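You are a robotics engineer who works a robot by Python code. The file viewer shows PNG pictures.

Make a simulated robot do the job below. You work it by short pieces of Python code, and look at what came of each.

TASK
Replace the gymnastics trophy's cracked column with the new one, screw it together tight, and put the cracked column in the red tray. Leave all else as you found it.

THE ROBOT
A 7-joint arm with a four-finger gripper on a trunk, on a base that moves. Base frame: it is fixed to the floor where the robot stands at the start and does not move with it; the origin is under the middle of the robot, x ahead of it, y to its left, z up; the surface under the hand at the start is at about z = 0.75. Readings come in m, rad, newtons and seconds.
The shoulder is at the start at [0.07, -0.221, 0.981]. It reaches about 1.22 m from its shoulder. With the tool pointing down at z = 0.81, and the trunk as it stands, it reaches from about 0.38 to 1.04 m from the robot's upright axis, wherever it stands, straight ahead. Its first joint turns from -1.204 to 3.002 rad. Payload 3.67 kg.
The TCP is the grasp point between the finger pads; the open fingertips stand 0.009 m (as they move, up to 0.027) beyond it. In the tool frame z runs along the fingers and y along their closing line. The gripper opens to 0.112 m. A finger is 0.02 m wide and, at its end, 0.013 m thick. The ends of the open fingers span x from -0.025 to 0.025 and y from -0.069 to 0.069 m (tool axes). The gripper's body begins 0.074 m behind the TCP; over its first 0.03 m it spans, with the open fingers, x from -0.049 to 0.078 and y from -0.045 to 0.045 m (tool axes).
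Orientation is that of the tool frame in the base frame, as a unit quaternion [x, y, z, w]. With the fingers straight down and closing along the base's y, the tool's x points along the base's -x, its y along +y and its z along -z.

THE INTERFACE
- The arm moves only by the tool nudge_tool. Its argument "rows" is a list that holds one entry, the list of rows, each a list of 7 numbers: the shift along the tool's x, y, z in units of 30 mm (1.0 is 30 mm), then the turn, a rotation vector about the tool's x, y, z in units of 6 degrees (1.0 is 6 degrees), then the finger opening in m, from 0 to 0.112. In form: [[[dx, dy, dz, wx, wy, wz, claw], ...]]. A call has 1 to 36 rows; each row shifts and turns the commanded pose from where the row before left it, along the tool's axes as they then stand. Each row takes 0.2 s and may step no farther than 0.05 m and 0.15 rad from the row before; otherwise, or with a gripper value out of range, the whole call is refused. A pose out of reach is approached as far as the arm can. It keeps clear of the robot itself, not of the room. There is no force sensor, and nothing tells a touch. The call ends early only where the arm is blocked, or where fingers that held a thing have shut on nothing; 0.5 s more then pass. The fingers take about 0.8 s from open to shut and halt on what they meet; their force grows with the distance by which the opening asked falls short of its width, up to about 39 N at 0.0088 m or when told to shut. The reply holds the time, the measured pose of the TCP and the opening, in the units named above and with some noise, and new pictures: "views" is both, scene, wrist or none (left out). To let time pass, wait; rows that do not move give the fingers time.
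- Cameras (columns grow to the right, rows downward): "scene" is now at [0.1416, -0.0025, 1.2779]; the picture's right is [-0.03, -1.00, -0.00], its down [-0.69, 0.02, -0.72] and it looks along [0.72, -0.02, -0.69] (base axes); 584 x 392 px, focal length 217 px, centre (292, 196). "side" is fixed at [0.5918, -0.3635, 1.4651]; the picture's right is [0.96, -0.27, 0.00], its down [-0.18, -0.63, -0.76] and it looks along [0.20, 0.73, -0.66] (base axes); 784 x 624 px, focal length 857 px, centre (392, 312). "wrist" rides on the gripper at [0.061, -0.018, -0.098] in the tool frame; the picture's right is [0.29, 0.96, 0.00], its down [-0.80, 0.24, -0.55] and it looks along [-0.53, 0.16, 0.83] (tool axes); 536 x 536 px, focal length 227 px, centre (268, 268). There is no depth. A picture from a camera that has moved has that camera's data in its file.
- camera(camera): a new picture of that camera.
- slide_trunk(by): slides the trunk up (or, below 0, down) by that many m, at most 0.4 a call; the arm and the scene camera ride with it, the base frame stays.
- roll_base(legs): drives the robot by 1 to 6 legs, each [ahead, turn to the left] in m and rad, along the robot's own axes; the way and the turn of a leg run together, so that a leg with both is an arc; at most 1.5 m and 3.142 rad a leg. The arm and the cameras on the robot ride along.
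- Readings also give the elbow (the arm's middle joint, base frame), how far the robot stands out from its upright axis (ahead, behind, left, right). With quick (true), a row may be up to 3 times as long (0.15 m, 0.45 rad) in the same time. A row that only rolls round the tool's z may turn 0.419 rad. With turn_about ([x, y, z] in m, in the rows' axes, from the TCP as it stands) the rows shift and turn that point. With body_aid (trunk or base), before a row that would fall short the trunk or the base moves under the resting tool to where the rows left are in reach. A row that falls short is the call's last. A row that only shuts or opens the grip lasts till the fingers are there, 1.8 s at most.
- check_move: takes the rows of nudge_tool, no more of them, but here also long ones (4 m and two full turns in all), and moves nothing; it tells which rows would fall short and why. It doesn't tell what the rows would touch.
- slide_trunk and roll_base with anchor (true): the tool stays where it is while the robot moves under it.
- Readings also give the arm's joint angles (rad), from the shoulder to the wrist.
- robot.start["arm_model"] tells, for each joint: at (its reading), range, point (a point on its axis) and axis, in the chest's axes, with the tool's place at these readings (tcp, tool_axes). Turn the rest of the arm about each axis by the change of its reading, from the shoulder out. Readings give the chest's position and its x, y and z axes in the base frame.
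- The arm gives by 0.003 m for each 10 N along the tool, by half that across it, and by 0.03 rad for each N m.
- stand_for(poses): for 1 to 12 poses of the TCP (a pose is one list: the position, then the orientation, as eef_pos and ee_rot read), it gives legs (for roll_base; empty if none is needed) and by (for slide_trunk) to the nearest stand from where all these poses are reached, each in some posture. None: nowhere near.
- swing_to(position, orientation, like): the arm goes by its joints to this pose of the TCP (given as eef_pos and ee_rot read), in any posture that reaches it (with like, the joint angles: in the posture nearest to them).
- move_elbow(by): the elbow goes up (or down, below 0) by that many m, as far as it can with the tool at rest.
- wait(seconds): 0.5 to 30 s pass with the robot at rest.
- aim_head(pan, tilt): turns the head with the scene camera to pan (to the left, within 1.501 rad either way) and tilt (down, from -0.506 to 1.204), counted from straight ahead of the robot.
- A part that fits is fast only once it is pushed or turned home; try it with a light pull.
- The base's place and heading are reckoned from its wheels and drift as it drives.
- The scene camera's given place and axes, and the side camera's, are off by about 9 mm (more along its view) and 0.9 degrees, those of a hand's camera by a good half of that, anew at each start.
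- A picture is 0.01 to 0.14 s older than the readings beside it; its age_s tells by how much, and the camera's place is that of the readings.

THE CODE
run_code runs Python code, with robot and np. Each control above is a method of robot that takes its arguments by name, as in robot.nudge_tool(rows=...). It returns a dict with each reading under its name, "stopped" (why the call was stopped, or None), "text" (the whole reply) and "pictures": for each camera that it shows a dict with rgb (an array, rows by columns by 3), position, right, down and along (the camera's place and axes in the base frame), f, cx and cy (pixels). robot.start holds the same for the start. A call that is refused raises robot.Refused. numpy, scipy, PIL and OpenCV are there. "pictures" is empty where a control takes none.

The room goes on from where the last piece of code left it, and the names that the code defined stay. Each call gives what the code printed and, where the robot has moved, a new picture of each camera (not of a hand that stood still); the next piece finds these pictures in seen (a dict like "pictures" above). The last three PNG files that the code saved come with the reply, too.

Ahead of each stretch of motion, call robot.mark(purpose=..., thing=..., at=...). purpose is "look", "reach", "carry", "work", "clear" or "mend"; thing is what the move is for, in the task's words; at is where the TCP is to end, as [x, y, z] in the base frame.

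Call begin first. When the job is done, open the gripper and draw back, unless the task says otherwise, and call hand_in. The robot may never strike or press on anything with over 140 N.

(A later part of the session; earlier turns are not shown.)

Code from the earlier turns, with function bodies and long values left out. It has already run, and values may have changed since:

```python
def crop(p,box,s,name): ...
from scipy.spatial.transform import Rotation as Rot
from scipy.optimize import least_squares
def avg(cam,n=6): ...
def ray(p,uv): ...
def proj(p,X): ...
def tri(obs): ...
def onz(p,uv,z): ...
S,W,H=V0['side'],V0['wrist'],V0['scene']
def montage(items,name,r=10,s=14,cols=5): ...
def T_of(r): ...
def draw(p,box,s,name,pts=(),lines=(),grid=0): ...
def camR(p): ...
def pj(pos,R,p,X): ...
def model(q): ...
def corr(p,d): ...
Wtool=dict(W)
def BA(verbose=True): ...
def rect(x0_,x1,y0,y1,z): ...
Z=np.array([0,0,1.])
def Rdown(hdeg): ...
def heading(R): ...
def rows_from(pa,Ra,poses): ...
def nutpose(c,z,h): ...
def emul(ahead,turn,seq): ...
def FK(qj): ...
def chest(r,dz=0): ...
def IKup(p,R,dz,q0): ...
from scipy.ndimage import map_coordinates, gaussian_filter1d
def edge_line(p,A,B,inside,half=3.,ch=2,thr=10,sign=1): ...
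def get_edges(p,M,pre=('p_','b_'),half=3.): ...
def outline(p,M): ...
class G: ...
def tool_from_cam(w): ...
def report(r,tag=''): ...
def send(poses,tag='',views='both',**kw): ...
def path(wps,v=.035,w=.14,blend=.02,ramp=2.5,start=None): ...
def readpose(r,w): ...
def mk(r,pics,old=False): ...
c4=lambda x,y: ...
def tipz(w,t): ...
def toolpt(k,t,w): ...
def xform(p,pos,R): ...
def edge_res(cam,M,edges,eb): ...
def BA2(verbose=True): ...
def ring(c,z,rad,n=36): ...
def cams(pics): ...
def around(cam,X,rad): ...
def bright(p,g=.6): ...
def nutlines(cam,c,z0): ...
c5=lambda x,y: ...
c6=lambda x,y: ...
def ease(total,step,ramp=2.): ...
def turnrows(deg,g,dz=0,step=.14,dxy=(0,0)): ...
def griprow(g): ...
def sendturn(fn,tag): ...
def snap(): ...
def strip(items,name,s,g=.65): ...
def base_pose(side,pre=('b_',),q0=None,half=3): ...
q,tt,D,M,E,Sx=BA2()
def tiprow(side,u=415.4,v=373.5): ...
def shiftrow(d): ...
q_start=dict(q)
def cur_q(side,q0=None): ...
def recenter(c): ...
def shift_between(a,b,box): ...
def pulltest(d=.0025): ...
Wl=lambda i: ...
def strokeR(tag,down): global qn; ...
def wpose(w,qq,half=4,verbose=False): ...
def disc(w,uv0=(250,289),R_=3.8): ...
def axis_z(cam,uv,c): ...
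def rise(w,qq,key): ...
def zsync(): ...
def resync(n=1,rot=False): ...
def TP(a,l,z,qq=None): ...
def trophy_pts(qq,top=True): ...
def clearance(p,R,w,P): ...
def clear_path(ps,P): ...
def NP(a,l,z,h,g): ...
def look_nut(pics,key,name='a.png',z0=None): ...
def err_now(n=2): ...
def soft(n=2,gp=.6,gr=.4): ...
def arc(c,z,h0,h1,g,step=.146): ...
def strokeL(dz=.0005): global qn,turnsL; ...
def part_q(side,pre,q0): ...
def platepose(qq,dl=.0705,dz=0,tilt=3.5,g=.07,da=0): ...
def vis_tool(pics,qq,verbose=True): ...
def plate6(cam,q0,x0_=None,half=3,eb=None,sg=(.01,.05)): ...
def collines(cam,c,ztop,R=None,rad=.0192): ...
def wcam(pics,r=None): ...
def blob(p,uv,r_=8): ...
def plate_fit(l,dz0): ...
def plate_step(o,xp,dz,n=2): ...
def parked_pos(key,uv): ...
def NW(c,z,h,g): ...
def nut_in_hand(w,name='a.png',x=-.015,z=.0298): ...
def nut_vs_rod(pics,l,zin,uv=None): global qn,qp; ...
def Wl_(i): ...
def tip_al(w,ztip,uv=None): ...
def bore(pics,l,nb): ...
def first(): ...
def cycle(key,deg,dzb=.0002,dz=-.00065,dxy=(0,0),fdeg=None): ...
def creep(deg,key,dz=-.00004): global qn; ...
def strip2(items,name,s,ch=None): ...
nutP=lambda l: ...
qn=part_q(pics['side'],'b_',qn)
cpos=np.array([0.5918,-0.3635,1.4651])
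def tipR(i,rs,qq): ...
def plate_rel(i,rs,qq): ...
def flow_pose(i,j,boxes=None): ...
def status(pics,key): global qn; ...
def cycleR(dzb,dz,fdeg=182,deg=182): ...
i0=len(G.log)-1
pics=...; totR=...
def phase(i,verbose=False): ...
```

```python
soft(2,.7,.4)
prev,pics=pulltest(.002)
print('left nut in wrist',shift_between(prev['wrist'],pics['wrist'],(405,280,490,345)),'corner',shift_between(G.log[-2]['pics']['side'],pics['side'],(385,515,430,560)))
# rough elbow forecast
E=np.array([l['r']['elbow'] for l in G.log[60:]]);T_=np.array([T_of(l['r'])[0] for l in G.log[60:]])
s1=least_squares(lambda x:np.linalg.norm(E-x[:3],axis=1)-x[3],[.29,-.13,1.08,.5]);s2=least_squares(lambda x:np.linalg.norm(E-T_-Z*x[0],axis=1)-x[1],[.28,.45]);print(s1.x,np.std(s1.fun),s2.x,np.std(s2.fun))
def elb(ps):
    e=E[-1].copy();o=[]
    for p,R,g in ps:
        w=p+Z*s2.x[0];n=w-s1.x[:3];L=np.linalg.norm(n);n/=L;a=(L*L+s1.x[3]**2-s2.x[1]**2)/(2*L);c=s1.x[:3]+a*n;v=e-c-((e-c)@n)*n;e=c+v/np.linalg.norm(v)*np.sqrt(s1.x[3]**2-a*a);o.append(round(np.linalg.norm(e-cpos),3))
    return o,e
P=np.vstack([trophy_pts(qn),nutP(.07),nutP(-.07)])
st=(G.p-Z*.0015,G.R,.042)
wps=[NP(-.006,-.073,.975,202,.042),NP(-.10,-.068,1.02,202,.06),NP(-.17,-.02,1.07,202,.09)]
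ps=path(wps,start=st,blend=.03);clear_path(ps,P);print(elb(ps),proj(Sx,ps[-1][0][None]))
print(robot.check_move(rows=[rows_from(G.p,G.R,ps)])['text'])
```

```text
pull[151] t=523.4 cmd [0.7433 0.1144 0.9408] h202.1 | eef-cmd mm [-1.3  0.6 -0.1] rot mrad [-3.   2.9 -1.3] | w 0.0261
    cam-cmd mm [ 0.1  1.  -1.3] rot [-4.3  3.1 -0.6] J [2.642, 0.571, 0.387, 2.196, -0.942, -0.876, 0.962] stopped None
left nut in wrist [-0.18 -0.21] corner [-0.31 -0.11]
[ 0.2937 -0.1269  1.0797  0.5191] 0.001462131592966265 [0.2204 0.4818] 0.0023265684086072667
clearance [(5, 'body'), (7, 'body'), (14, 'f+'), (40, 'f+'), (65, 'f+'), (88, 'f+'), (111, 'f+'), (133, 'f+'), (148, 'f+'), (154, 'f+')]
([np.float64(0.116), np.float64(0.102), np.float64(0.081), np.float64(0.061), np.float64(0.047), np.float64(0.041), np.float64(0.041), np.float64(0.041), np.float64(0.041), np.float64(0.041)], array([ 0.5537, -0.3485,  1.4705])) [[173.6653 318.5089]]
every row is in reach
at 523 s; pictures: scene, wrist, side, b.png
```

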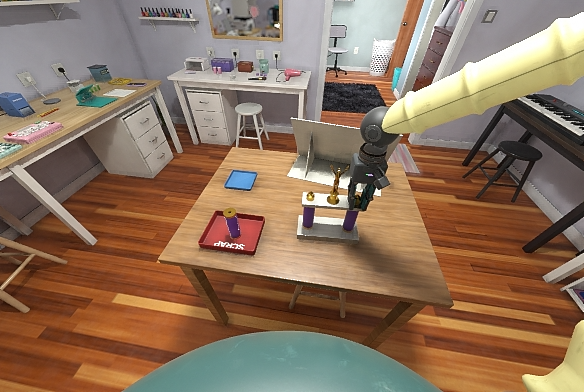

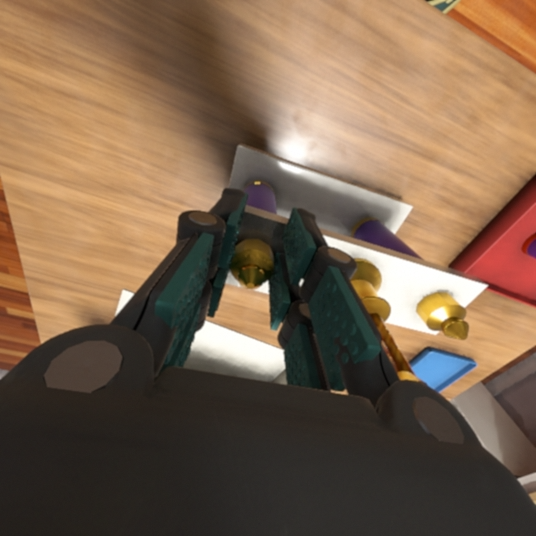

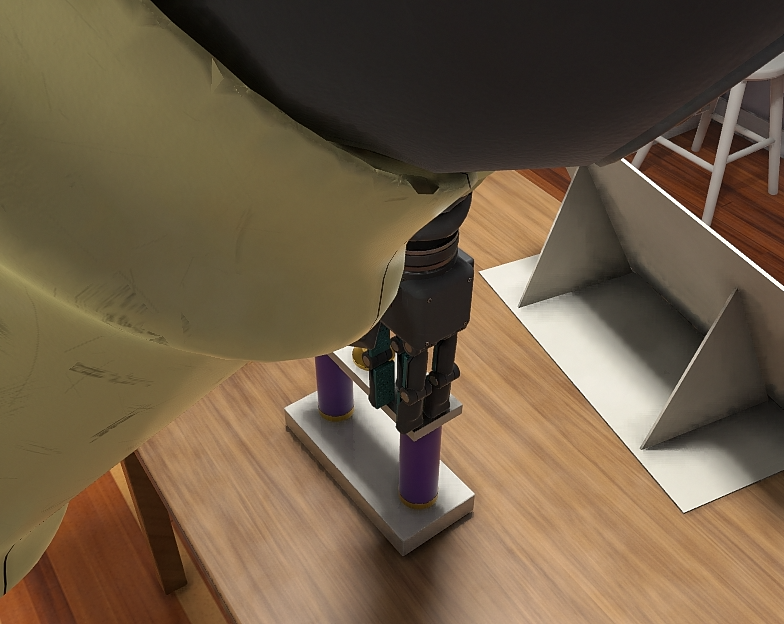

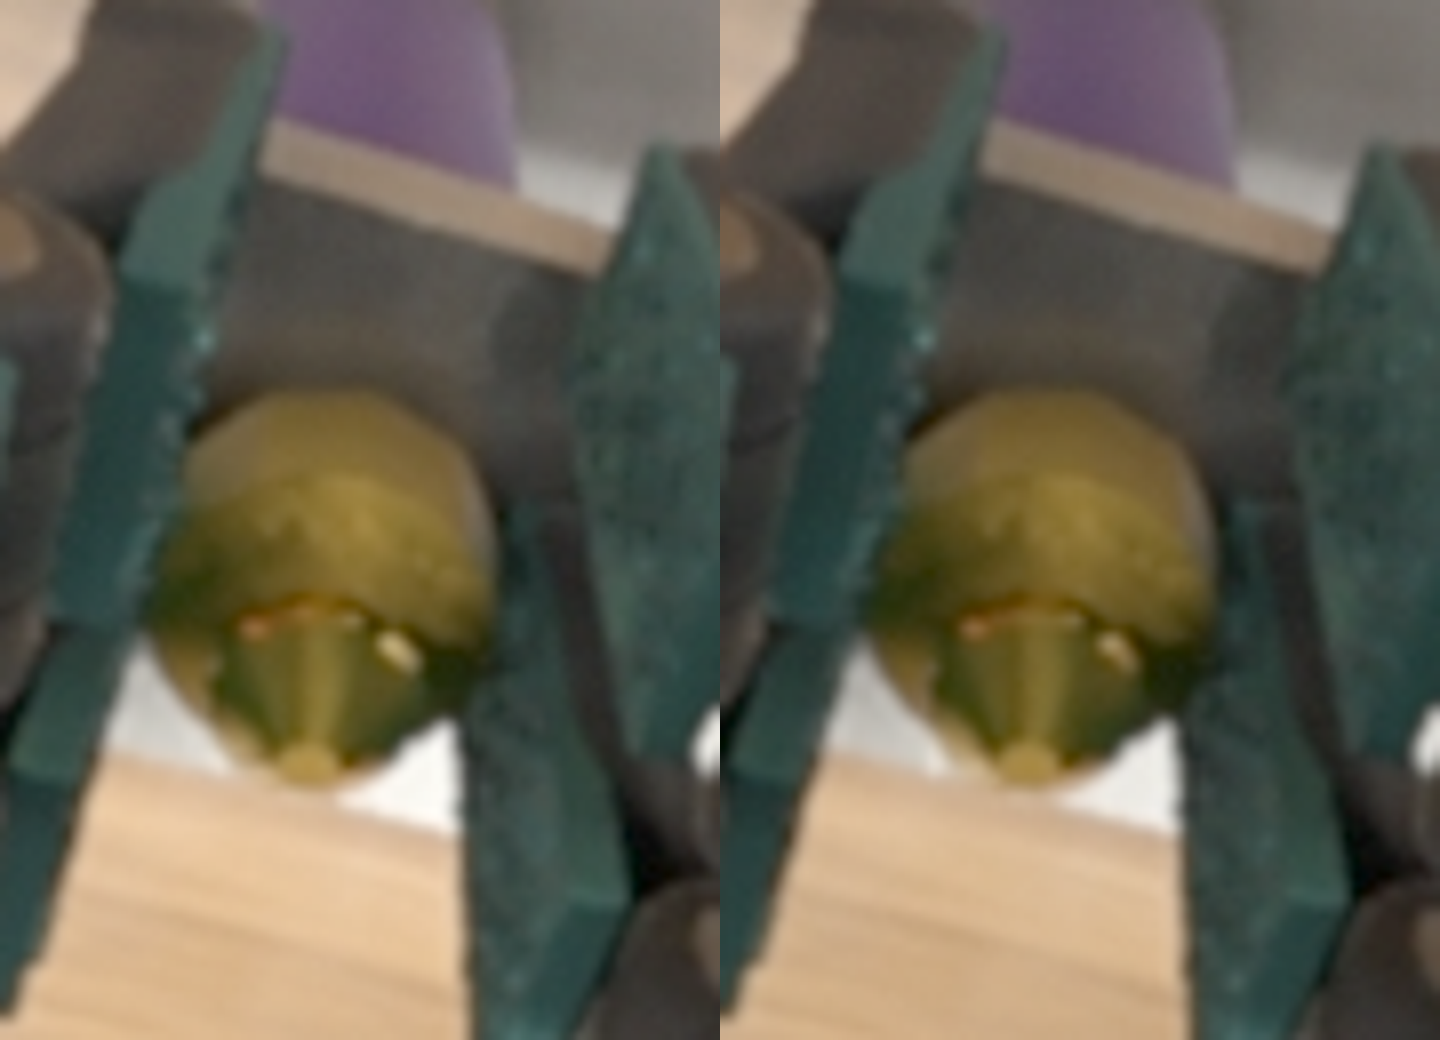

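```python
def elb(ps):
    e=E[-1].copy();o=[];h0=heading(G.R)
    for p,R,g in ps:
        w=p+Z*s2.x[0];n=w-s1.x[:3];L=np.linalg.norm(n);n/=L;a=(L*L+s1.x[3]**2-s2.x[1]**2)/(2*L);c=s1.x[:3]+a*n;v=e-c-((e-c)@n)*n
        v=Rot.from_rotvec(n*np.radians(heading(R)-h0)*.16).apply(v);h0=heading(R)
        e=c+v/np.linalg.norm(v)*np.sqrt(s1.x[3]**2-a*a);o.append(float(round(np.linalg.norm(e-cpos),3)))
    return o,e
C={'up':[NP(0,-.074,.978,202,.042),NP(.02,-.09,1.06,190,.06),NP(.01,-.07,1.17,150,.09)],
   'up2':[NP(0,-.074,.978,202,.042),NP(.01,-.09,1.07,190,.06),NP(-.04,-.04,1.18,140,.09)]}
for k,wps in C.items():
    ps=path(wps,start=st,blend=.03);clear_path(ps,P);print(k,elb(ps),proj(Sx,ps[-1][0][None]))
    print(robot.check_move(rows=[rows_from(G.p,G.R,ps)])['text'])
```

```text
clearance [(5, 'body'), (8, 'f+'), (11, 'f+'), (12, 'f+'), (7, 'f+'), (17, 'f+'), (39, 'f+'), (61, 'f+'), (84, 'f+'), (98, 'f+'), (103, 'f+')]
up ([0.116, 0.102, 0.087, 0.077, 0.074, 0.077, 0.082, 0.088, 0.095, 0.099, 0.101], array([ 0.5422, -0.2863,  1.5067])) [[422.4409 130.4045]]
every row is in reach
clearance [(5, 'body'), (8, 'f+'), (11, 'f+'), (12, 'f+'), (11, 'f+'), (15, 'f+'), (30, 'f+'), (47, 'f+'), (63, 'f+'), (80, 'f+'), (97, 'f+'), (107, 'f+'), (110, 'f+')]
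up2 ([0.116, 0.103, 0.086, 0.074, 0.068, 0.069, 0.075, 0.081, 0.088, 0.095, 0.103, 0.107, 0.109], array([ 0.5249, -0.2928,  1.5138])) [[338.2639 119.7725]]
every row is in reach
at 523 s; pictures: scene, wrist, side
```

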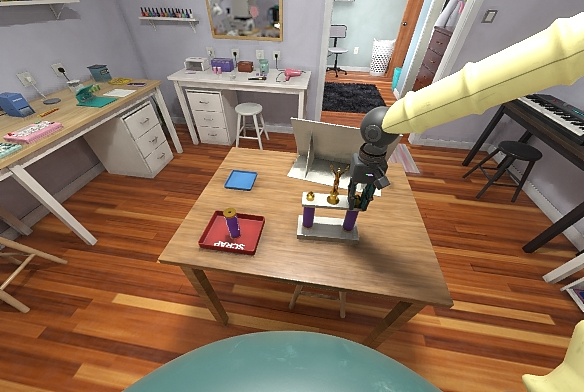

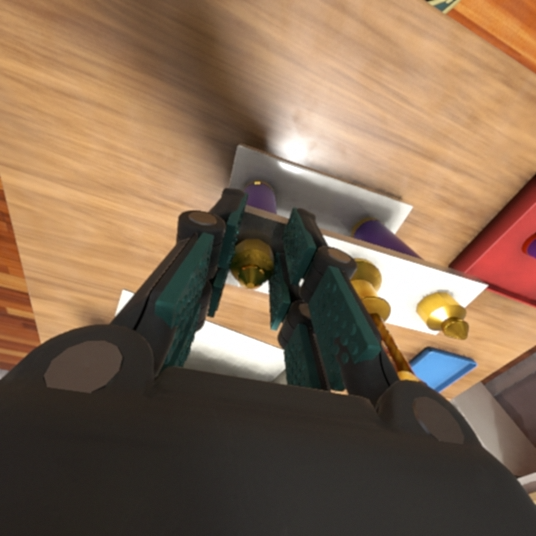

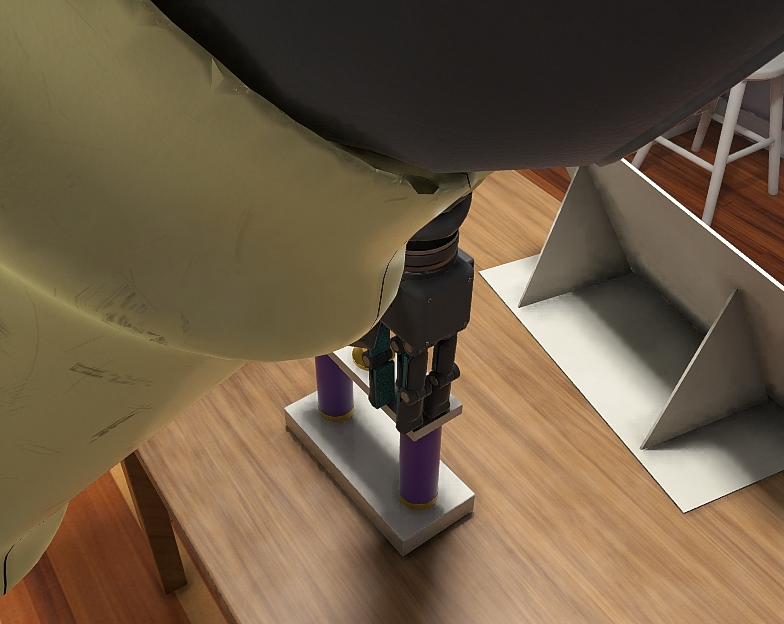

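```python
wps=[NP(.012,-.073,.975,202,.042),NP(.075,-.075,1.05,192,.05),NP(.075,-.04,1.18,150,.09)]
ps=path(wps,start=st,blend=.03);clear_path(ps,P);o,e=elb(ps);print(o,e,proj(Sx,ps[-1][0][None]))
txt=robot.check_move(rows=[rows_from(G.p,G.R,ps)])['text'];print(txt)
assert min(o)>.1 and 'every row' in txt and min(clearance(p,R,g,P)[0] for p,R,g in ps)>.004
robot.mark(purpose='clear',thing='first nut',at=[float(v) for v in ps[-1][0]])
send([(st[0],G.R,.016),st]+ps,'clear');pics=snap()
qn=part_q(pics['side'],'b_',qn);qp=part_q(pics['side'],'p_',qn)
for key in('tipL','tipR'):
    for nm,s,qq in(('start',S,q_start),('now',pics['side'],qn)):
        uv=proj(Sx,model(qq)[key]).ravel();print(key,nm,uv,round(tiprow(s,uv[0],uv[1]+3)-uv[1],2))
strip([(S,(270,215,490,565)),(pics['side'],(274,217,494,567))],'c.png',4,1)
```

```text
clearance [(5, 'body'), (8, 'f+'), (7, 'f+'), (10, 'f+'), (30, 'f+'), (41, 'f+'), (53, 'f+'), (67, 'f-'), (78, 'f-'), (96, 'f-'), (108, 'f-'), (112, 'f-')]
[0.118, 0.109, 0.104, 0.107, 0.11, 0.113, 0.115, 0.117, 0.121, 0.126, 0.129, 0.13] [ 0.5851 -0.2367  1.495 ] [[466.1187  75.1462]]
every row is in reach
clear[152] t=527.5 cmd [0.8023 0.1829 1.18  ] h150.0 | eef-cmd mm [ 0.6 -0.4  0.9] rot mrad [ 1.9 -0.5  1.6] | w 0.0885
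    cam-cmd mm [ 0.3 -1.   1. ] rot [-1.6  0.2  0. ] J [2.831, 0.363, 0.4, 1.796, -0.476, -1.215, 1.503] stopped None
b_ shift [ 3.49 -4.2  24.1 ] 3 0.17
p_ shift [ 3.51 -4.6  19.18] 4 0.25
tipL start [326.7784 288.9599] -1.0
tipL now [329.8457 291.7347] -0.8
tipR start [415.3913 374.3934] -1.3
tipR now [422.3082 376.1669] -1.1
at 527 s; pictures: scene, wrist, side, c.png
```

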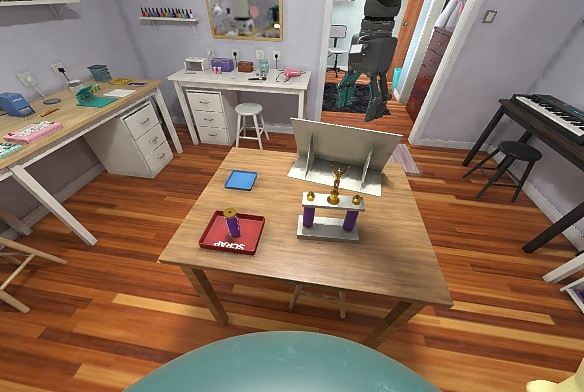

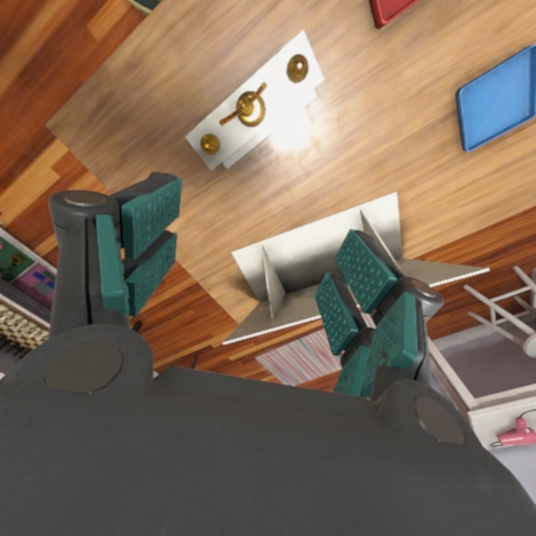

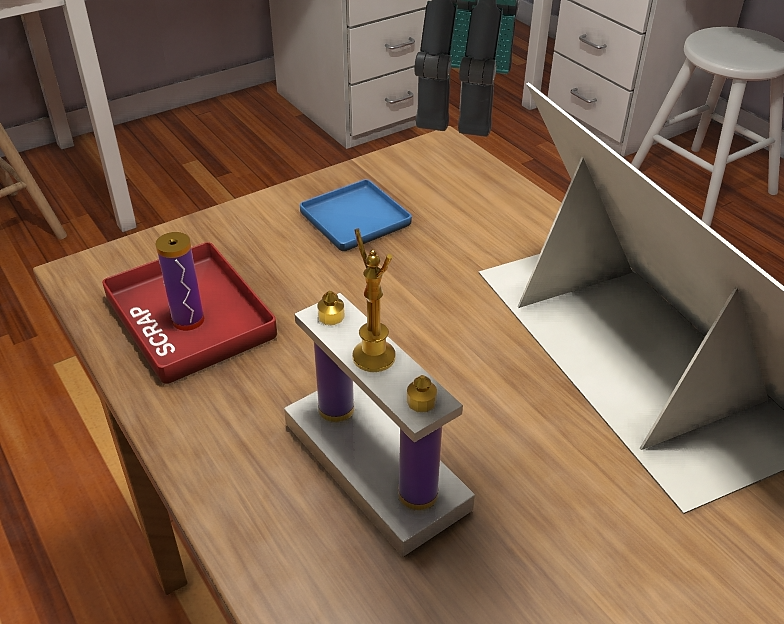

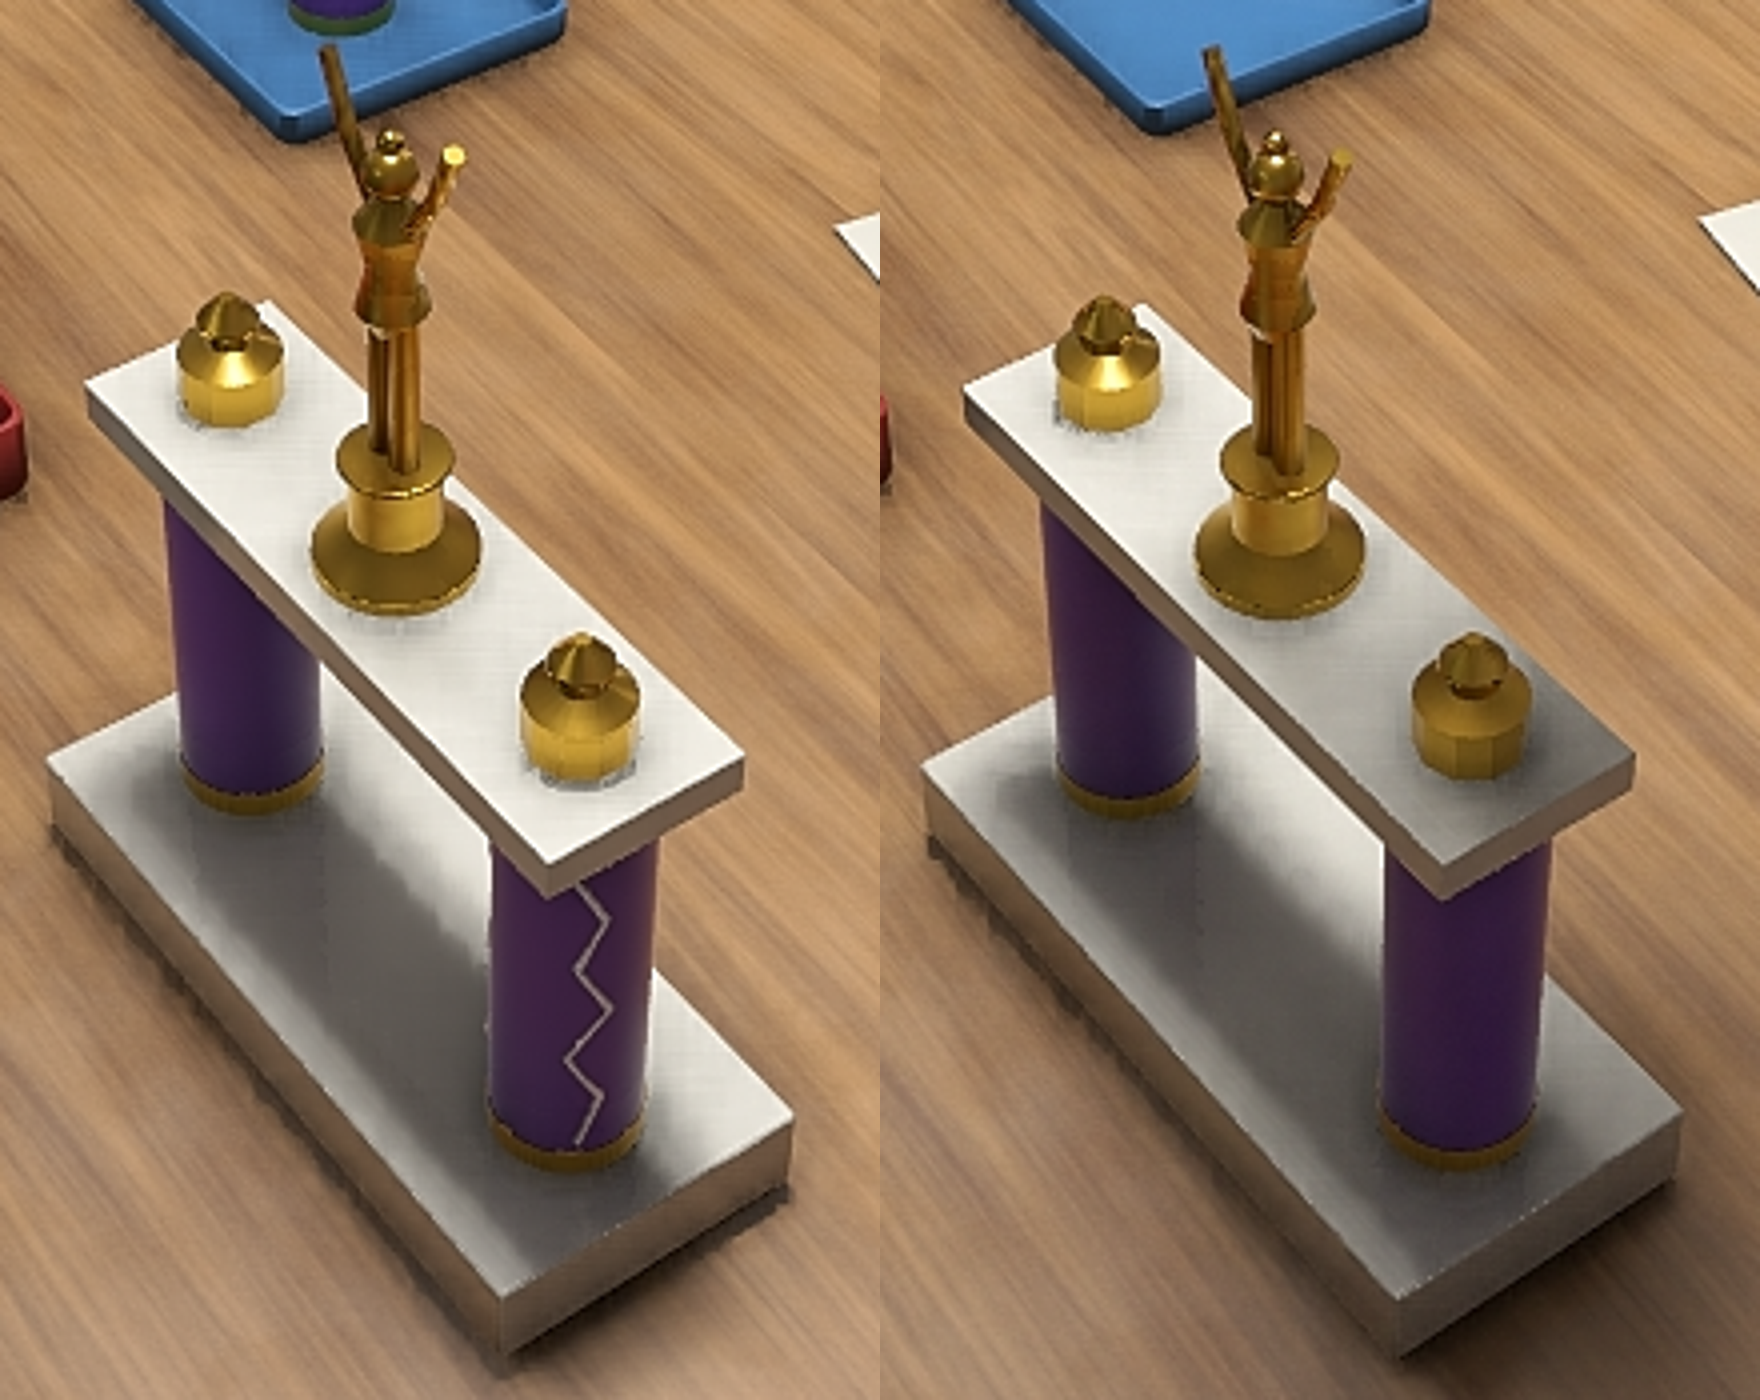

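Request:
hand_in()

```text
Handed in.
```

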